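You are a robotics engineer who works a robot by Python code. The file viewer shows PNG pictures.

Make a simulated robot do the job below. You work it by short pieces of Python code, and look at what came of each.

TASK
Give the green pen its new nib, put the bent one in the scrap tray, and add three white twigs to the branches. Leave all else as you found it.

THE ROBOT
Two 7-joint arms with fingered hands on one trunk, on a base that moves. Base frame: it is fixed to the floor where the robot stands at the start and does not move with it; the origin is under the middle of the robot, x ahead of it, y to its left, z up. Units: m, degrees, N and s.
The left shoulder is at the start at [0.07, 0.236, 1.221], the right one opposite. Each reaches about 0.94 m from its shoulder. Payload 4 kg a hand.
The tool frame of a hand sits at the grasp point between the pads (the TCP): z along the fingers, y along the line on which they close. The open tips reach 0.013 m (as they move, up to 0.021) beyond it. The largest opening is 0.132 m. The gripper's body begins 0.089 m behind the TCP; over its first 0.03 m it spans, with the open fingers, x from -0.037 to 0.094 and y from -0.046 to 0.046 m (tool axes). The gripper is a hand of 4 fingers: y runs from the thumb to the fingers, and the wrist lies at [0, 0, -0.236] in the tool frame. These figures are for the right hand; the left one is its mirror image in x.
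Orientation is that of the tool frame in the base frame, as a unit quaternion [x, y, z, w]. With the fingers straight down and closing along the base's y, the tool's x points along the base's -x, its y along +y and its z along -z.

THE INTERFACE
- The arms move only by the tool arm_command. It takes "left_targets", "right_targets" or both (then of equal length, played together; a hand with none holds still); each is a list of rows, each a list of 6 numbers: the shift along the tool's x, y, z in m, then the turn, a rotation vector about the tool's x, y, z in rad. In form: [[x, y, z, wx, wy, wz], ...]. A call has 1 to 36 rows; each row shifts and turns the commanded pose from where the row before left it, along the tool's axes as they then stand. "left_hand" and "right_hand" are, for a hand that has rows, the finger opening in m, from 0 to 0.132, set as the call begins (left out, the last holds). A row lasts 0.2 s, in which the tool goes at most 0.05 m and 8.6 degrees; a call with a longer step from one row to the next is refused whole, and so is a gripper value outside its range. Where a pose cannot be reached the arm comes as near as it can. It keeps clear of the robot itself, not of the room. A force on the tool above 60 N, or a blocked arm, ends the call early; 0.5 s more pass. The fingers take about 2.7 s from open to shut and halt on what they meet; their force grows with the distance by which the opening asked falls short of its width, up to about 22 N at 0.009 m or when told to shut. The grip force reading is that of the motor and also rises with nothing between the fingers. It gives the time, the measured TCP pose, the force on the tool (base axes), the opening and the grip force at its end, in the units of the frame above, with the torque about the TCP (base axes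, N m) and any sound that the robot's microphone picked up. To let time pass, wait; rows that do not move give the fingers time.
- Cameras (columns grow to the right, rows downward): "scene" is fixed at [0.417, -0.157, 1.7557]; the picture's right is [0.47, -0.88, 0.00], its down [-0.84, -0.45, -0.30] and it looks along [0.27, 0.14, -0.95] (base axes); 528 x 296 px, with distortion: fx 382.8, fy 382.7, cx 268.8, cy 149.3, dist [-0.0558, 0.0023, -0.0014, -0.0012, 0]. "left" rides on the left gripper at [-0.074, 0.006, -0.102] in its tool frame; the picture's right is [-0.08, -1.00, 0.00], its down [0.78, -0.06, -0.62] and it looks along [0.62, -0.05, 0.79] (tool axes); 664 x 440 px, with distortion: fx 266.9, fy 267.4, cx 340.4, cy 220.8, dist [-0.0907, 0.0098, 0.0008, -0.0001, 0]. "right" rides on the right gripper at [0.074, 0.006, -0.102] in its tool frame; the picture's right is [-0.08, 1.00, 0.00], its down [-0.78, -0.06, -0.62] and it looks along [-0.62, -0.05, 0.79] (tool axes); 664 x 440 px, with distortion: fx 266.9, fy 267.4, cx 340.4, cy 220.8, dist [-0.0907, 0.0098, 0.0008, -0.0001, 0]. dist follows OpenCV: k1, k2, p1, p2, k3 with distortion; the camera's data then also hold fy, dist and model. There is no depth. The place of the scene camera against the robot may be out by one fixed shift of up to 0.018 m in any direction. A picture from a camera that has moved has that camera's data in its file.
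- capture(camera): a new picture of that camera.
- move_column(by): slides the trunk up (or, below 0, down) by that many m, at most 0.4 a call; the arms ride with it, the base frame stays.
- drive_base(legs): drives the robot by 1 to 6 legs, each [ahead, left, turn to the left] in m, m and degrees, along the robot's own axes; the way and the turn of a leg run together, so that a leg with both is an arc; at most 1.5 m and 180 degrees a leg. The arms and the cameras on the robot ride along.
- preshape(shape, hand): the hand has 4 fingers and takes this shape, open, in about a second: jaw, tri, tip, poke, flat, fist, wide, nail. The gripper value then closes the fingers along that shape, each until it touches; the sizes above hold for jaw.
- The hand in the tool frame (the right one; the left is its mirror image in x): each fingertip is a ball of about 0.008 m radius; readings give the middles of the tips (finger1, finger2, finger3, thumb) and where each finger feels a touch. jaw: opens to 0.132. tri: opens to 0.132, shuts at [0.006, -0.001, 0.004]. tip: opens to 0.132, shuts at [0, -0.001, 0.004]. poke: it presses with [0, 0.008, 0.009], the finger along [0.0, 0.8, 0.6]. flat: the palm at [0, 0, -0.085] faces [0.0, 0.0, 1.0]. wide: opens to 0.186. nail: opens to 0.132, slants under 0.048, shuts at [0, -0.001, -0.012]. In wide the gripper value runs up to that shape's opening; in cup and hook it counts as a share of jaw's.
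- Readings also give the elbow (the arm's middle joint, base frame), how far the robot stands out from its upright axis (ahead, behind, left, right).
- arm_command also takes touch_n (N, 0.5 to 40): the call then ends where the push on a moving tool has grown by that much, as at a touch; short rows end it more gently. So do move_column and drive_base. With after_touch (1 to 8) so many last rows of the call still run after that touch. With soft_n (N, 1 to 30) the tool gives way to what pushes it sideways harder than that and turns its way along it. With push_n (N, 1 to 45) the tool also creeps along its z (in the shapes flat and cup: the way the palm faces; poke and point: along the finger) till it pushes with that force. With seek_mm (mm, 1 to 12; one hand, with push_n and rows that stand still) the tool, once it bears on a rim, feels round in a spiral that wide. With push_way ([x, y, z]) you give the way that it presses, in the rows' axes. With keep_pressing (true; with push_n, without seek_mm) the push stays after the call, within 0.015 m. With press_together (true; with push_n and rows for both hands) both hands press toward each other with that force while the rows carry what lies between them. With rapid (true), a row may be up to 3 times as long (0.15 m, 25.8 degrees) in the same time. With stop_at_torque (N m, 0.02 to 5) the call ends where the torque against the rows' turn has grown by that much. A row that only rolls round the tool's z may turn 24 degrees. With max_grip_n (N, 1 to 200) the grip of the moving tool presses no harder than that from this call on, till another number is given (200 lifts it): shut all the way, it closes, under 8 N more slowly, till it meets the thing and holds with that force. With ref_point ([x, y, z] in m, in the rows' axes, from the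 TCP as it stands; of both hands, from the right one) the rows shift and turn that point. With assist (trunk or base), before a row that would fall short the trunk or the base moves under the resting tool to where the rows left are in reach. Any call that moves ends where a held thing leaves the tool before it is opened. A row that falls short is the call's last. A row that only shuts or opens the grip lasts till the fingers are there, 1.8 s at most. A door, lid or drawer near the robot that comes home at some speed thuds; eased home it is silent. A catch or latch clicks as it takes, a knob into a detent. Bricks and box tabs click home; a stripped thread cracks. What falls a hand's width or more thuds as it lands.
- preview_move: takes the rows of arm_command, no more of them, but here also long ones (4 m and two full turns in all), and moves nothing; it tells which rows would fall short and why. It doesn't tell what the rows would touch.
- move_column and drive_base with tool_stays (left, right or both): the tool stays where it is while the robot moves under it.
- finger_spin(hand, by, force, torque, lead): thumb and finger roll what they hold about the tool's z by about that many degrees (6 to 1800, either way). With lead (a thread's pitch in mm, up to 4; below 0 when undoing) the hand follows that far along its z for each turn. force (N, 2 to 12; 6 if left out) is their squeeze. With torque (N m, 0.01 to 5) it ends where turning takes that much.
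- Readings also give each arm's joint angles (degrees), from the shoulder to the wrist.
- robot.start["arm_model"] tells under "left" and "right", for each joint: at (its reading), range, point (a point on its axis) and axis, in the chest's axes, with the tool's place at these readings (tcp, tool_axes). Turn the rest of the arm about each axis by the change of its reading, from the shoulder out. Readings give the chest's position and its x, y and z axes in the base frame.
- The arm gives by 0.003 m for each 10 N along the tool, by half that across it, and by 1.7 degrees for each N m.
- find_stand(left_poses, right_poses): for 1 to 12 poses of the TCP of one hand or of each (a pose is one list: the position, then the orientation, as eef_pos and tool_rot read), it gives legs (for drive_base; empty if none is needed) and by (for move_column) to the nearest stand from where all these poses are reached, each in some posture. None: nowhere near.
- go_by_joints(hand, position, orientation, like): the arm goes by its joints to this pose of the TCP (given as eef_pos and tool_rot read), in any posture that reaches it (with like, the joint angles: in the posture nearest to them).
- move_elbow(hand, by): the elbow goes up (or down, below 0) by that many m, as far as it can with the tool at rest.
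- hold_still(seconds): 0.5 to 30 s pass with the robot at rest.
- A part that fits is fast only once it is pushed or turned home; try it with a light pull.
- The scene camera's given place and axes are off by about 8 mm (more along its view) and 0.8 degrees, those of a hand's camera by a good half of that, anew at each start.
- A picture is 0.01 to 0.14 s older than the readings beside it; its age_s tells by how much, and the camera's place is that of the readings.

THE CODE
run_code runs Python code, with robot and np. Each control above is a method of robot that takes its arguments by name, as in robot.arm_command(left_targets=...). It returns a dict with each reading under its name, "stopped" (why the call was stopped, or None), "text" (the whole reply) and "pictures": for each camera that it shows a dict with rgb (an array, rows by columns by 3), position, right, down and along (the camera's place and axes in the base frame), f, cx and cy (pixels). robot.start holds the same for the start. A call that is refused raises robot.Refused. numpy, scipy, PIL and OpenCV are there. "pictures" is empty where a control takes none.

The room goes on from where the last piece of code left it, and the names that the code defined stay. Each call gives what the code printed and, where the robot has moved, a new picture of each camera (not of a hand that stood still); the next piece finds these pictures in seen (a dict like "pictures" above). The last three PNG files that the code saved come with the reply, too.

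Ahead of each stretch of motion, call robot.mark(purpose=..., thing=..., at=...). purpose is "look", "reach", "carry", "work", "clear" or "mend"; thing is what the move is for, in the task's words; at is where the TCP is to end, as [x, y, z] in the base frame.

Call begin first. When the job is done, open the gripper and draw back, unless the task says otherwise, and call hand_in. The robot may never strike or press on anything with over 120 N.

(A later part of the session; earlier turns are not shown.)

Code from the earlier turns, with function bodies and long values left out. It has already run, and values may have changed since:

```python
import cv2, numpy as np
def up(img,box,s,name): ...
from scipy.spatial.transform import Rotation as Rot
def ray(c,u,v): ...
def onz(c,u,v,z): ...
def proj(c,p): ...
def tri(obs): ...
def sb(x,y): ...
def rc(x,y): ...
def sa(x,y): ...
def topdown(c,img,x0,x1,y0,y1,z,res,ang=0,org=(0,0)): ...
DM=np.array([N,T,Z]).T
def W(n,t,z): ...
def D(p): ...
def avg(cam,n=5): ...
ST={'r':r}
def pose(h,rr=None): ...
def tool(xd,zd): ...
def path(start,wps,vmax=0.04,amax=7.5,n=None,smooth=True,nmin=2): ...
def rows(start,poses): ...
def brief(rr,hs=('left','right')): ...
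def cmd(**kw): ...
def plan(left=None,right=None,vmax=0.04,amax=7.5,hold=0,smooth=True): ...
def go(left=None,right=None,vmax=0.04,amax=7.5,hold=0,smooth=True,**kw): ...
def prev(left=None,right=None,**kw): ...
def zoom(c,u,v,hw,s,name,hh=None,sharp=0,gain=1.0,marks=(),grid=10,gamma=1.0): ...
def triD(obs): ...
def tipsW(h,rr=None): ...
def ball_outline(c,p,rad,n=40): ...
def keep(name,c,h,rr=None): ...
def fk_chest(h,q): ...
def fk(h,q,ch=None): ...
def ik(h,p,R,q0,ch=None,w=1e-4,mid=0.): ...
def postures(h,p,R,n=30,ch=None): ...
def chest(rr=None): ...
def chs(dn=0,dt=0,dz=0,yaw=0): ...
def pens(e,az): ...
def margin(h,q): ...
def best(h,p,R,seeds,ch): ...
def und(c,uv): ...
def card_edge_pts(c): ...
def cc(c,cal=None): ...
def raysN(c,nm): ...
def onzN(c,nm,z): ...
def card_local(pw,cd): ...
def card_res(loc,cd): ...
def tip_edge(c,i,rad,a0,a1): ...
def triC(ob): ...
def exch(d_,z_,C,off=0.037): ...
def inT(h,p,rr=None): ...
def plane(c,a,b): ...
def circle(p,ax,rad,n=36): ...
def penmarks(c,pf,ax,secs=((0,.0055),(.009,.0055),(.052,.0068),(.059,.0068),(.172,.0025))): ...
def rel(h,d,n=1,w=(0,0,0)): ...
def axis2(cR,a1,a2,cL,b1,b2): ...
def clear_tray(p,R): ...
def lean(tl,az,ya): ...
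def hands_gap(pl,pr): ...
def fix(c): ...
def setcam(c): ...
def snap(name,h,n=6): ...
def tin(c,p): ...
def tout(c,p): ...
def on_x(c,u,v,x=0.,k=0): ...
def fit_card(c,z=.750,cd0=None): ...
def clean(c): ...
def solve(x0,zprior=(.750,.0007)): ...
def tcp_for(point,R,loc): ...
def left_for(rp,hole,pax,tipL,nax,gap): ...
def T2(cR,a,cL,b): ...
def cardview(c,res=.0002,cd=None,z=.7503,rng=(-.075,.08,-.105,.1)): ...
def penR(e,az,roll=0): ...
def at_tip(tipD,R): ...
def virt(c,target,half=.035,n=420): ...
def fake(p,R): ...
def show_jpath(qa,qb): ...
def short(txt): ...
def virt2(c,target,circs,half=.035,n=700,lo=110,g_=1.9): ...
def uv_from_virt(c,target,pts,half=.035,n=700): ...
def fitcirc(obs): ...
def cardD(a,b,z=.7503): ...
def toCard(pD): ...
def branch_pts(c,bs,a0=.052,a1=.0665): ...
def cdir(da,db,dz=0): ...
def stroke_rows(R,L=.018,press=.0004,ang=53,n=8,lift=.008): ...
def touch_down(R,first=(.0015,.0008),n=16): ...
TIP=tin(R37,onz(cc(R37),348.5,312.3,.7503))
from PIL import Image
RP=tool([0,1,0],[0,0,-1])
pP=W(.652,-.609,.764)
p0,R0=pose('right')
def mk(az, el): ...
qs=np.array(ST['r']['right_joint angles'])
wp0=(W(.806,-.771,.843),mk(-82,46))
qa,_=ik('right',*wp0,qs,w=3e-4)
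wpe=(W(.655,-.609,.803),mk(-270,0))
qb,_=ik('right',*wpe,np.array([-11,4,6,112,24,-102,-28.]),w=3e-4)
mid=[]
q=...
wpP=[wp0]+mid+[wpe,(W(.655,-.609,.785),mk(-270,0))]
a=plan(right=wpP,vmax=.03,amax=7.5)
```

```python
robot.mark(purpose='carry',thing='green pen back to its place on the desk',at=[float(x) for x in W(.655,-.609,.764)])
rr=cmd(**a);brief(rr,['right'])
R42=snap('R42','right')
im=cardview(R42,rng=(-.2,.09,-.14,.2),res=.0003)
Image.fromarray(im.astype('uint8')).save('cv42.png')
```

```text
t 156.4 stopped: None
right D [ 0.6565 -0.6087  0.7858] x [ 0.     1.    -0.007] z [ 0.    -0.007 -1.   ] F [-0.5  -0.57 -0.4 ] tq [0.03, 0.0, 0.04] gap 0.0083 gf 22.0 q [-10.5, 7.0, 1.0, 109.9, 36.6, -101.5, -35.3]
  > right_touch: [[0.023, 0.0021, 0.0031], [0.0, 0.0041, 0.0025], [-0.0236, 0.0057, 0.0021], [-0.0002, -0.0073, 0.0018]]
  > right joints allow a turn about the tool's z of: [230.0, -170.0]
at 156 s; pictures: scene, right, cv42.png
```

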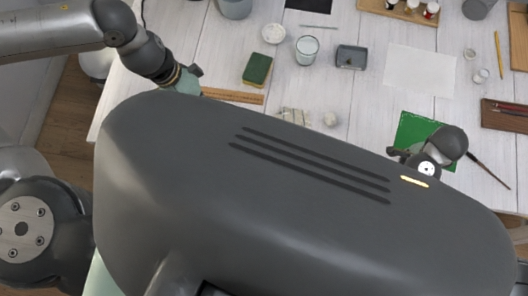

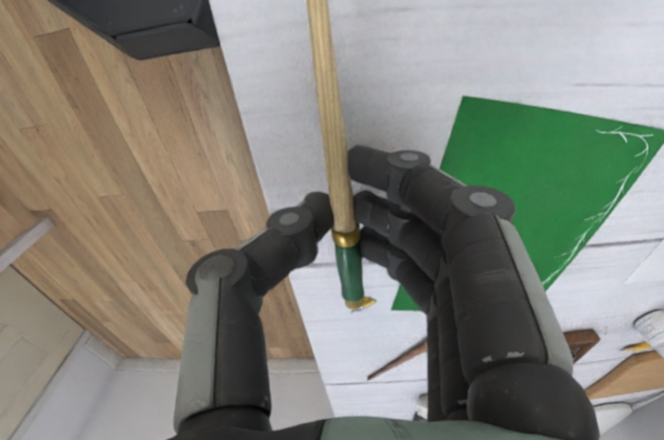

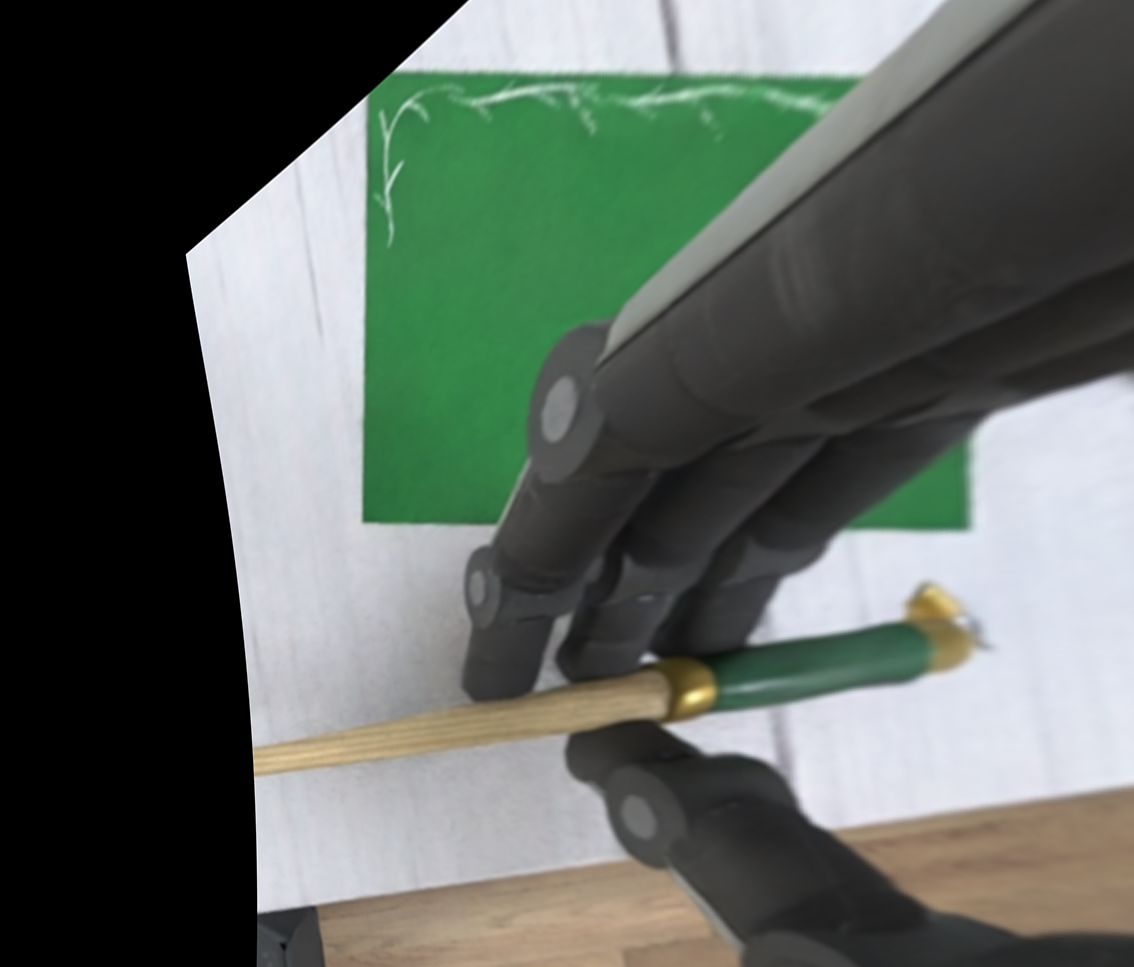

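```python
p,R=pose('right')
ds=[(-.001,0,-.006),(-.001,0,-.006),(0,0,-.004),(0,0,-.002)]+[(0,0,-.001)]*9
rw=[[float(x) for x in np.r_[R.inv().apply(W(*d)),0,0,0]] for d in ds]
rr=cmd(right_targets=rw,touch_n=1.5);brief(rr,['right'])
```

```text
t 158.7 stopped: stopped in row 9 (right hand): the force on the tool changed by as much as was asked; the commanded pose now lies on the row's line, as far along as the tool got
right D [ 0.6542 -0.608   0.7631] x [ 0.     1.    -0.007] z [ 0.    -0.007 -1.   ] F [0.25 0.13 1.  ] tq [0.04, 0.03, 0.0] gap 0.0083 gf 22.8 q [-10.7, 4.4, 2.6, 106.9, 36.2, -97.7, -37.4]
  > right_touch: [[0.0221, 0.0033, 0.0032], [0.0004, 0.0039, 0.002], [-0.0227, 0.005, 0.0022], [-0.001, -0.007, 0.0037]]
  > right joints allow a turn about the tool's z of: [230.0, -190.0]
  > stopped in row 9 (right hand): the force on the tool changed by as much as was asked; the commanded pose now lies on the row's line, as far along as the tool got
at 159 s; pictures: scene, right
```

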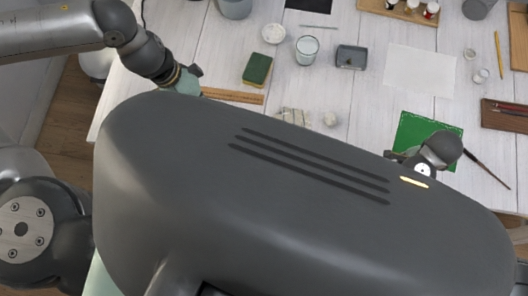

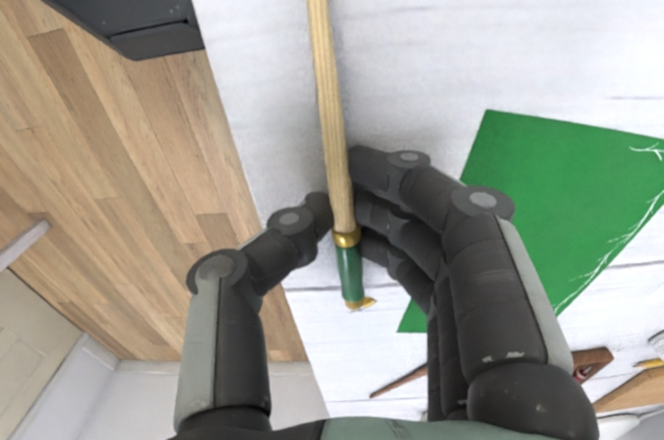

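```python
p,R=pose('right')
robot.mark(purpose='clear',thing='green pen',at=[float(x) for x in p+np.array([0,0,.001])])
rr=cmd(right_targets=[[0,0,-.0005,0,0,0],[0,0,-.0004,0,0,0],[0]*6,[0]*6,[0]*6],right_hand=0.022);brief(rr,['right'])
R43=snap('R43','right')
im=cardview(R43,rng=(-.2,.09,-.14,.2),res=.0003,z=.755)
Image.fromarray(im.astype('uint8')).save('cv43.png')
```

```text
t 160.7 stopped: None
right D [ 0.6545 -0.6075  0.7655] x [0.    1.    0.005] z [ 0.006  0.005 -1.   ] F [-0.22 -0.03  0.3 ] tq [-0.01, 0.02, -0.01] gap 0.022 gf 0.1 q [-10.7, 3.6, 3.5, 107.2, 36.1, -97.6, -38.3]
  > left_mean force: [-0.28, -0.08, 0.2]
  > right_mean force: [0.13, -0.08, 0.43]
  > right_touch: [-, -, -, [-0.0043, -0.0227, 0.0151]]
  > right joints allow a turn about the tool's z of: [230.0, -190.0]
at 161 s; pictures: scene, right, cv43.png
```

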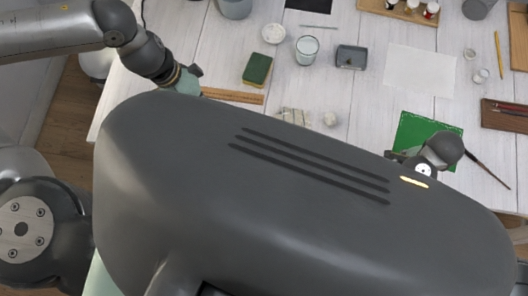

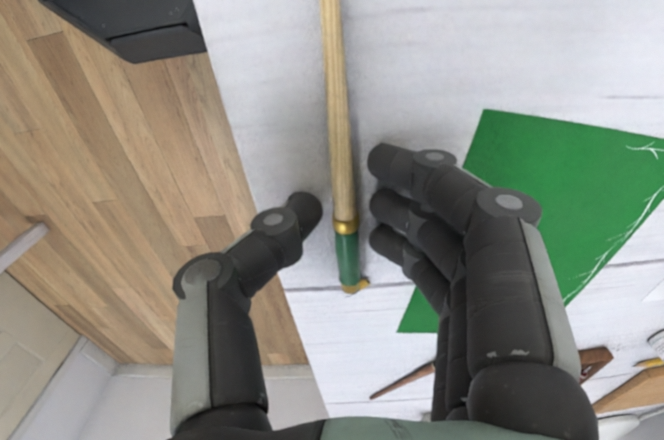

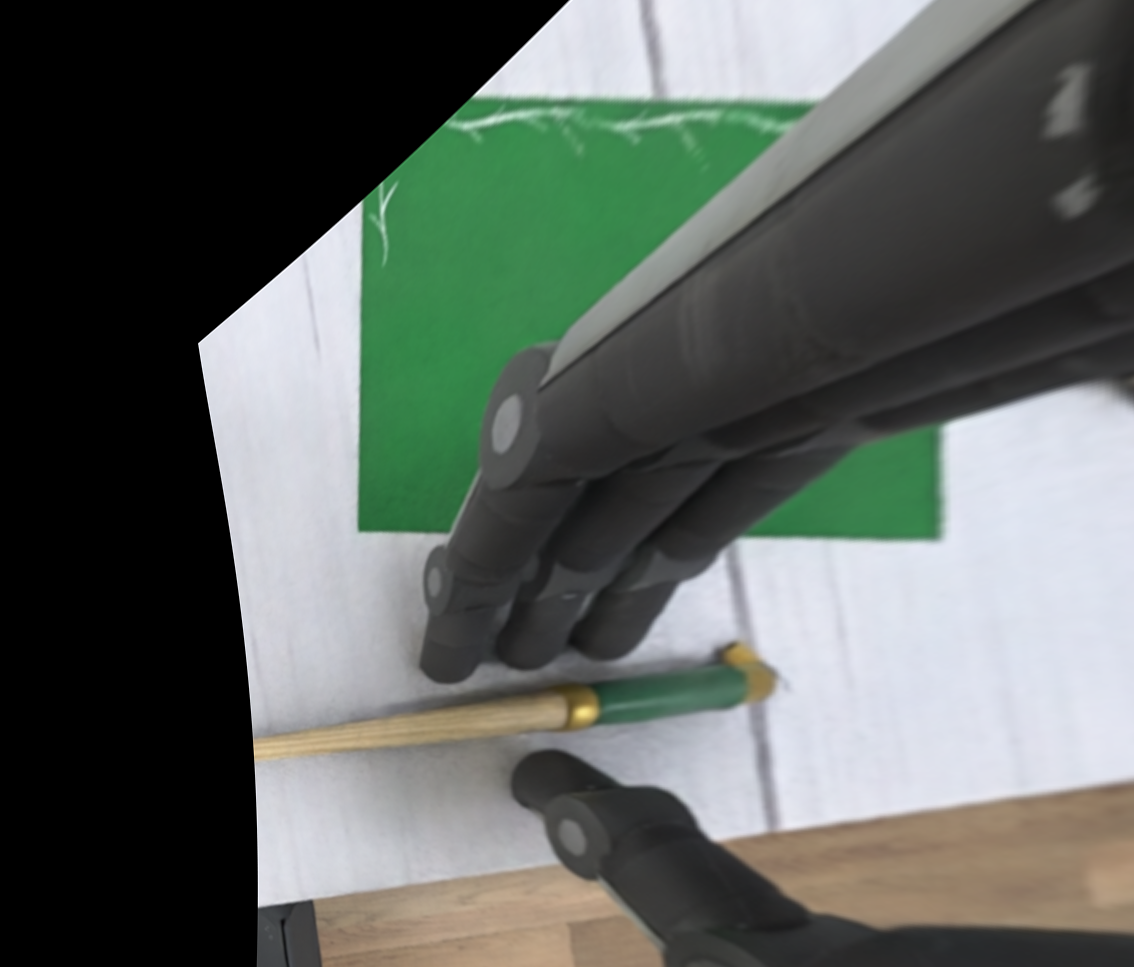

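```python
p,R=pose('right')
pe=W(.66,-.585,.885);Re=tool([0,1,0],[.38,0,-.925])
w1=[(p+np.array([0,0,.035]),R)]
full=path((p,R),w1+[(pe,Re)],.025,5)
rw=rows((p,R),full);print(len(rw),[round(D(q)[2],3) for q,_ in full])
t=robot.preview_move(right_targets=rw)['text'];print(t)
if t.startswith('every row'):
    robot.mark(purpose='clear',thing='green pen',at=[float(x) for x in pe])
    cmd(right_targets=rw[:2])
    p,R=pose('right')
    rr=cmd(right_targets=rows((p,R),full[2:]),right_hand=.07);brief(rr,['right'])
    R44=snap('R44','right')
    im=cardview(R44,rng=(-.18,.09,-.14,.2),res=.00025)
    Image.fromarray(im.astype('uint8')).save('cv44.png')
```

```text
8 [np.float64(0.774), np.float64(0.791), np.float64(0.811), np.float64(0.829), np.float64(0.847), np.float64(0.865), np.float64(0.879), np.float64(0.885)]
every row is in reach
right fingertips at the last pose, as now bent (base frame): [[0.82, -0.325, 0.886], [0.828, -0.347, 0.886], [0.835, -0.369, 0.886], [0.793, -0.358, 0.872]]
t 163.1 stopped: None
right D [ 0.6626 -0.5835  0.8863] x [0.007 1.    0.002] z [ 0.378 -0.001 -0.926] F [-0.25 -0.13 -1.  ] tq [-0.01, 0.04, 0.04] gap 0.0704 gf 0.0 q [-21.0, -1.6, 2.9, 134.2, 38.6, -91.1, -41.1]
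  > right joints allow a turn about the tool's z of: [220.0, -70.0]
at 163 s; pictures: scene, right, cv44.png
```

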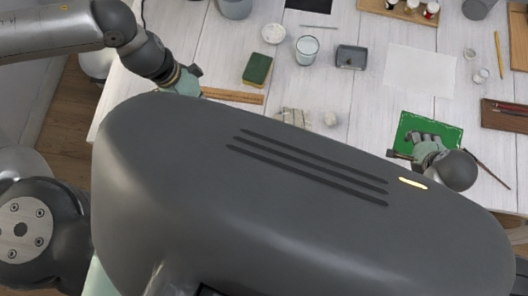

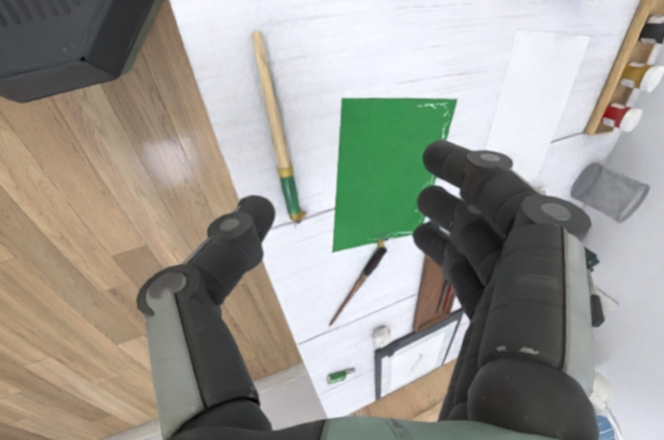

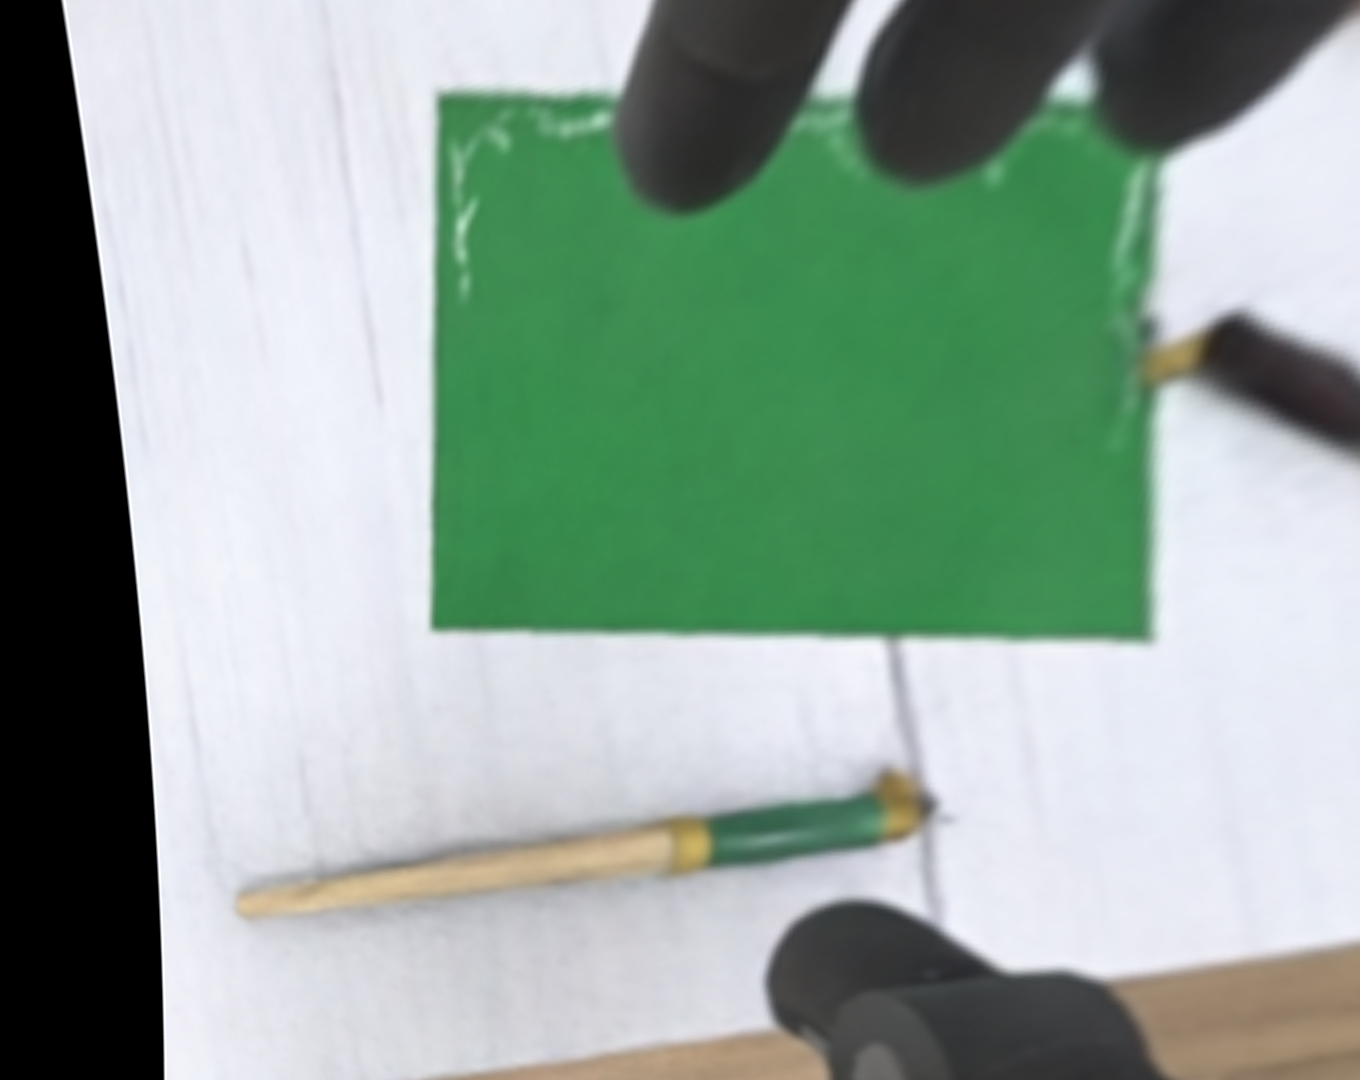

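```python
S=avg('scene',8);S0=robot.start['pictures']['scene']['rgb']
A=np.vstack([np.asarray(S0)[:220,140:],np.asarray(S['rgb'])[:220,140:]]).astype('uint8')
Image.fromarray(A).resize((388*3,440*3),Image.BICUBIC).save('cmp.png')
L=snap('Lend','left');Image.fromarray(np.asarray(L['rgb']).astype('uint8')).resize((1328,880),Image.BICUBIC).save('lend.png')
T=np.hstack([np.asarray(S0)[35:80,325:380],np.asarray(S['rgb'])[35:80,325:380]]).astype('uint8')
Image.fromarray(T).resize((1100,450),Image.BICUBIC).save('tray.png')
```

```text
at 163 s; pictures: cmp.png, lend.png, tray.png
```

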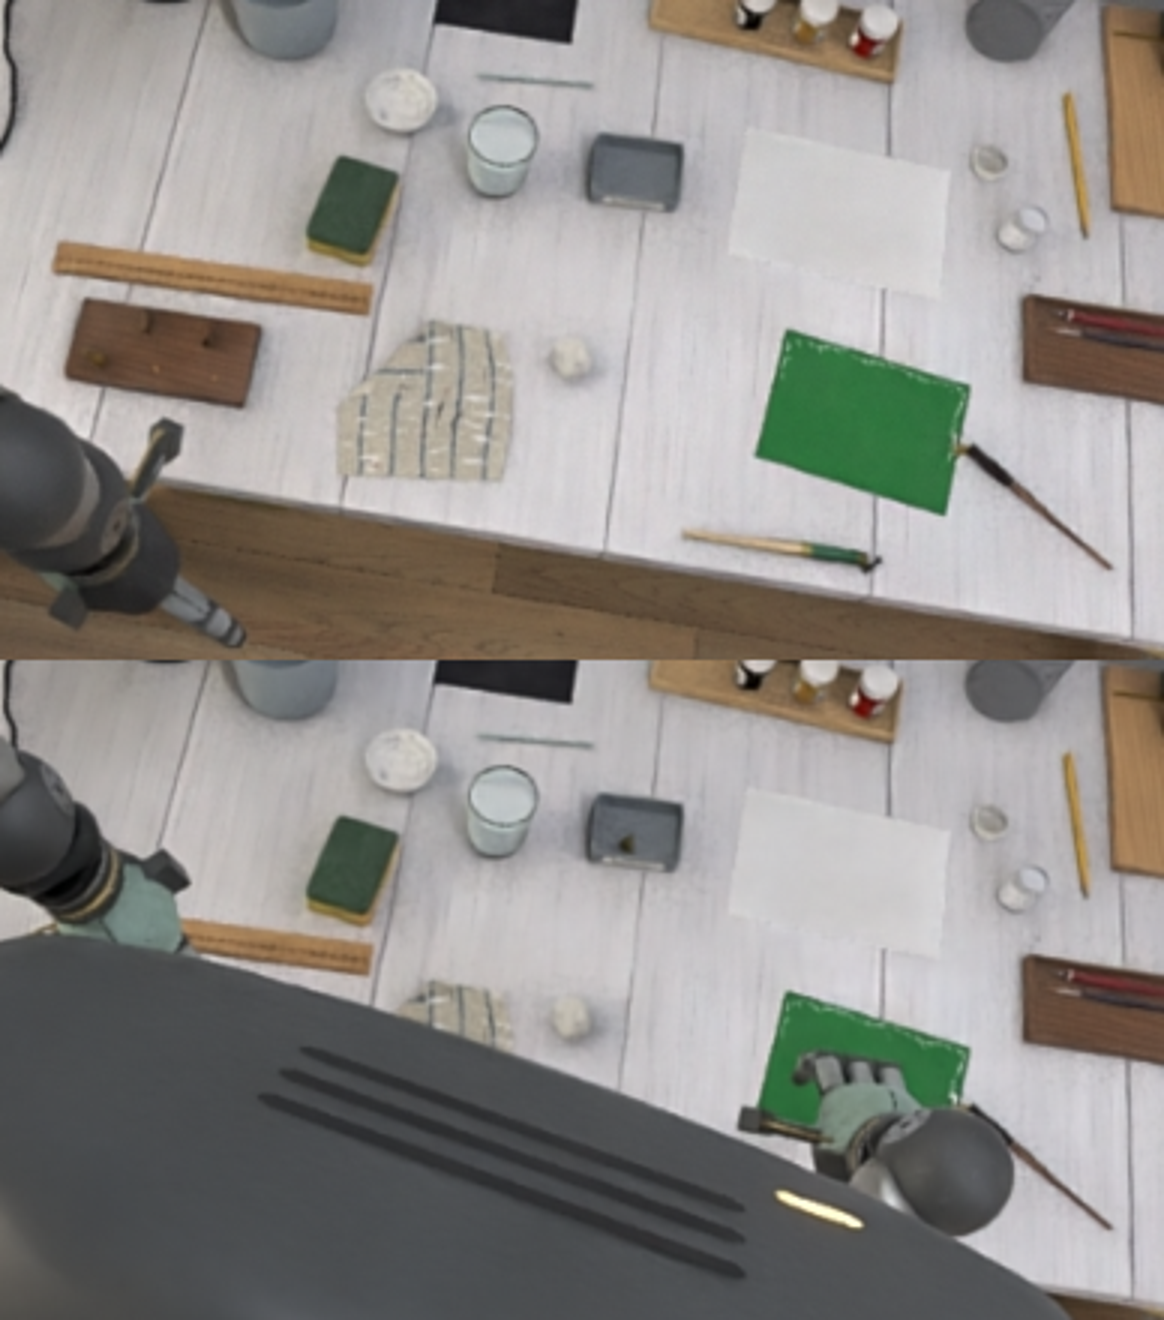

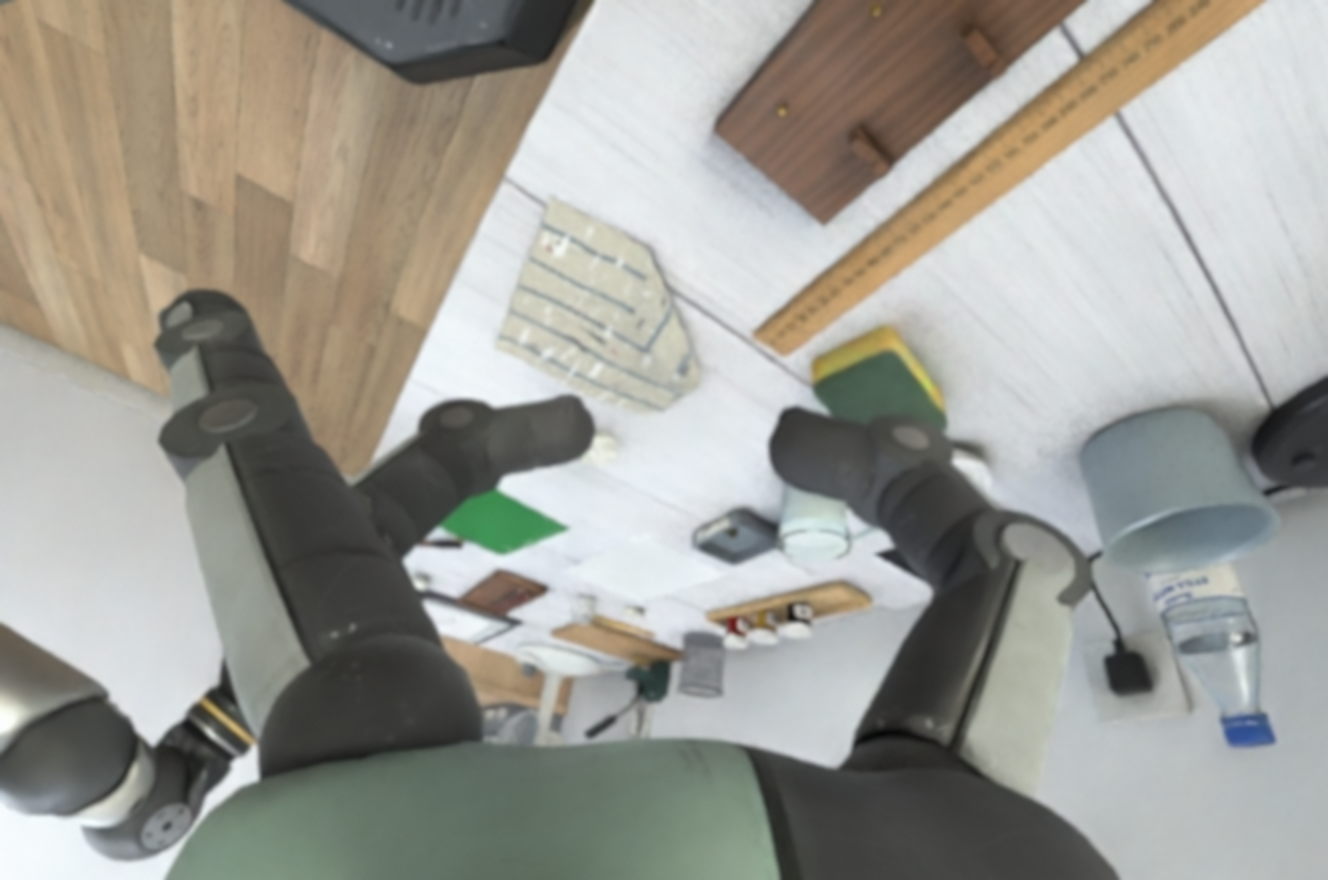

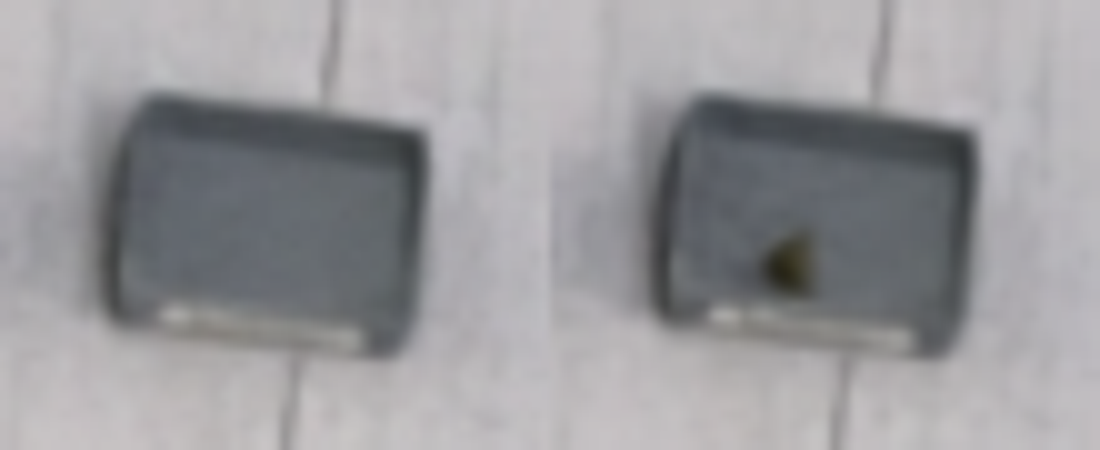

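Request:
hand_in()

```text
Handed in.
```

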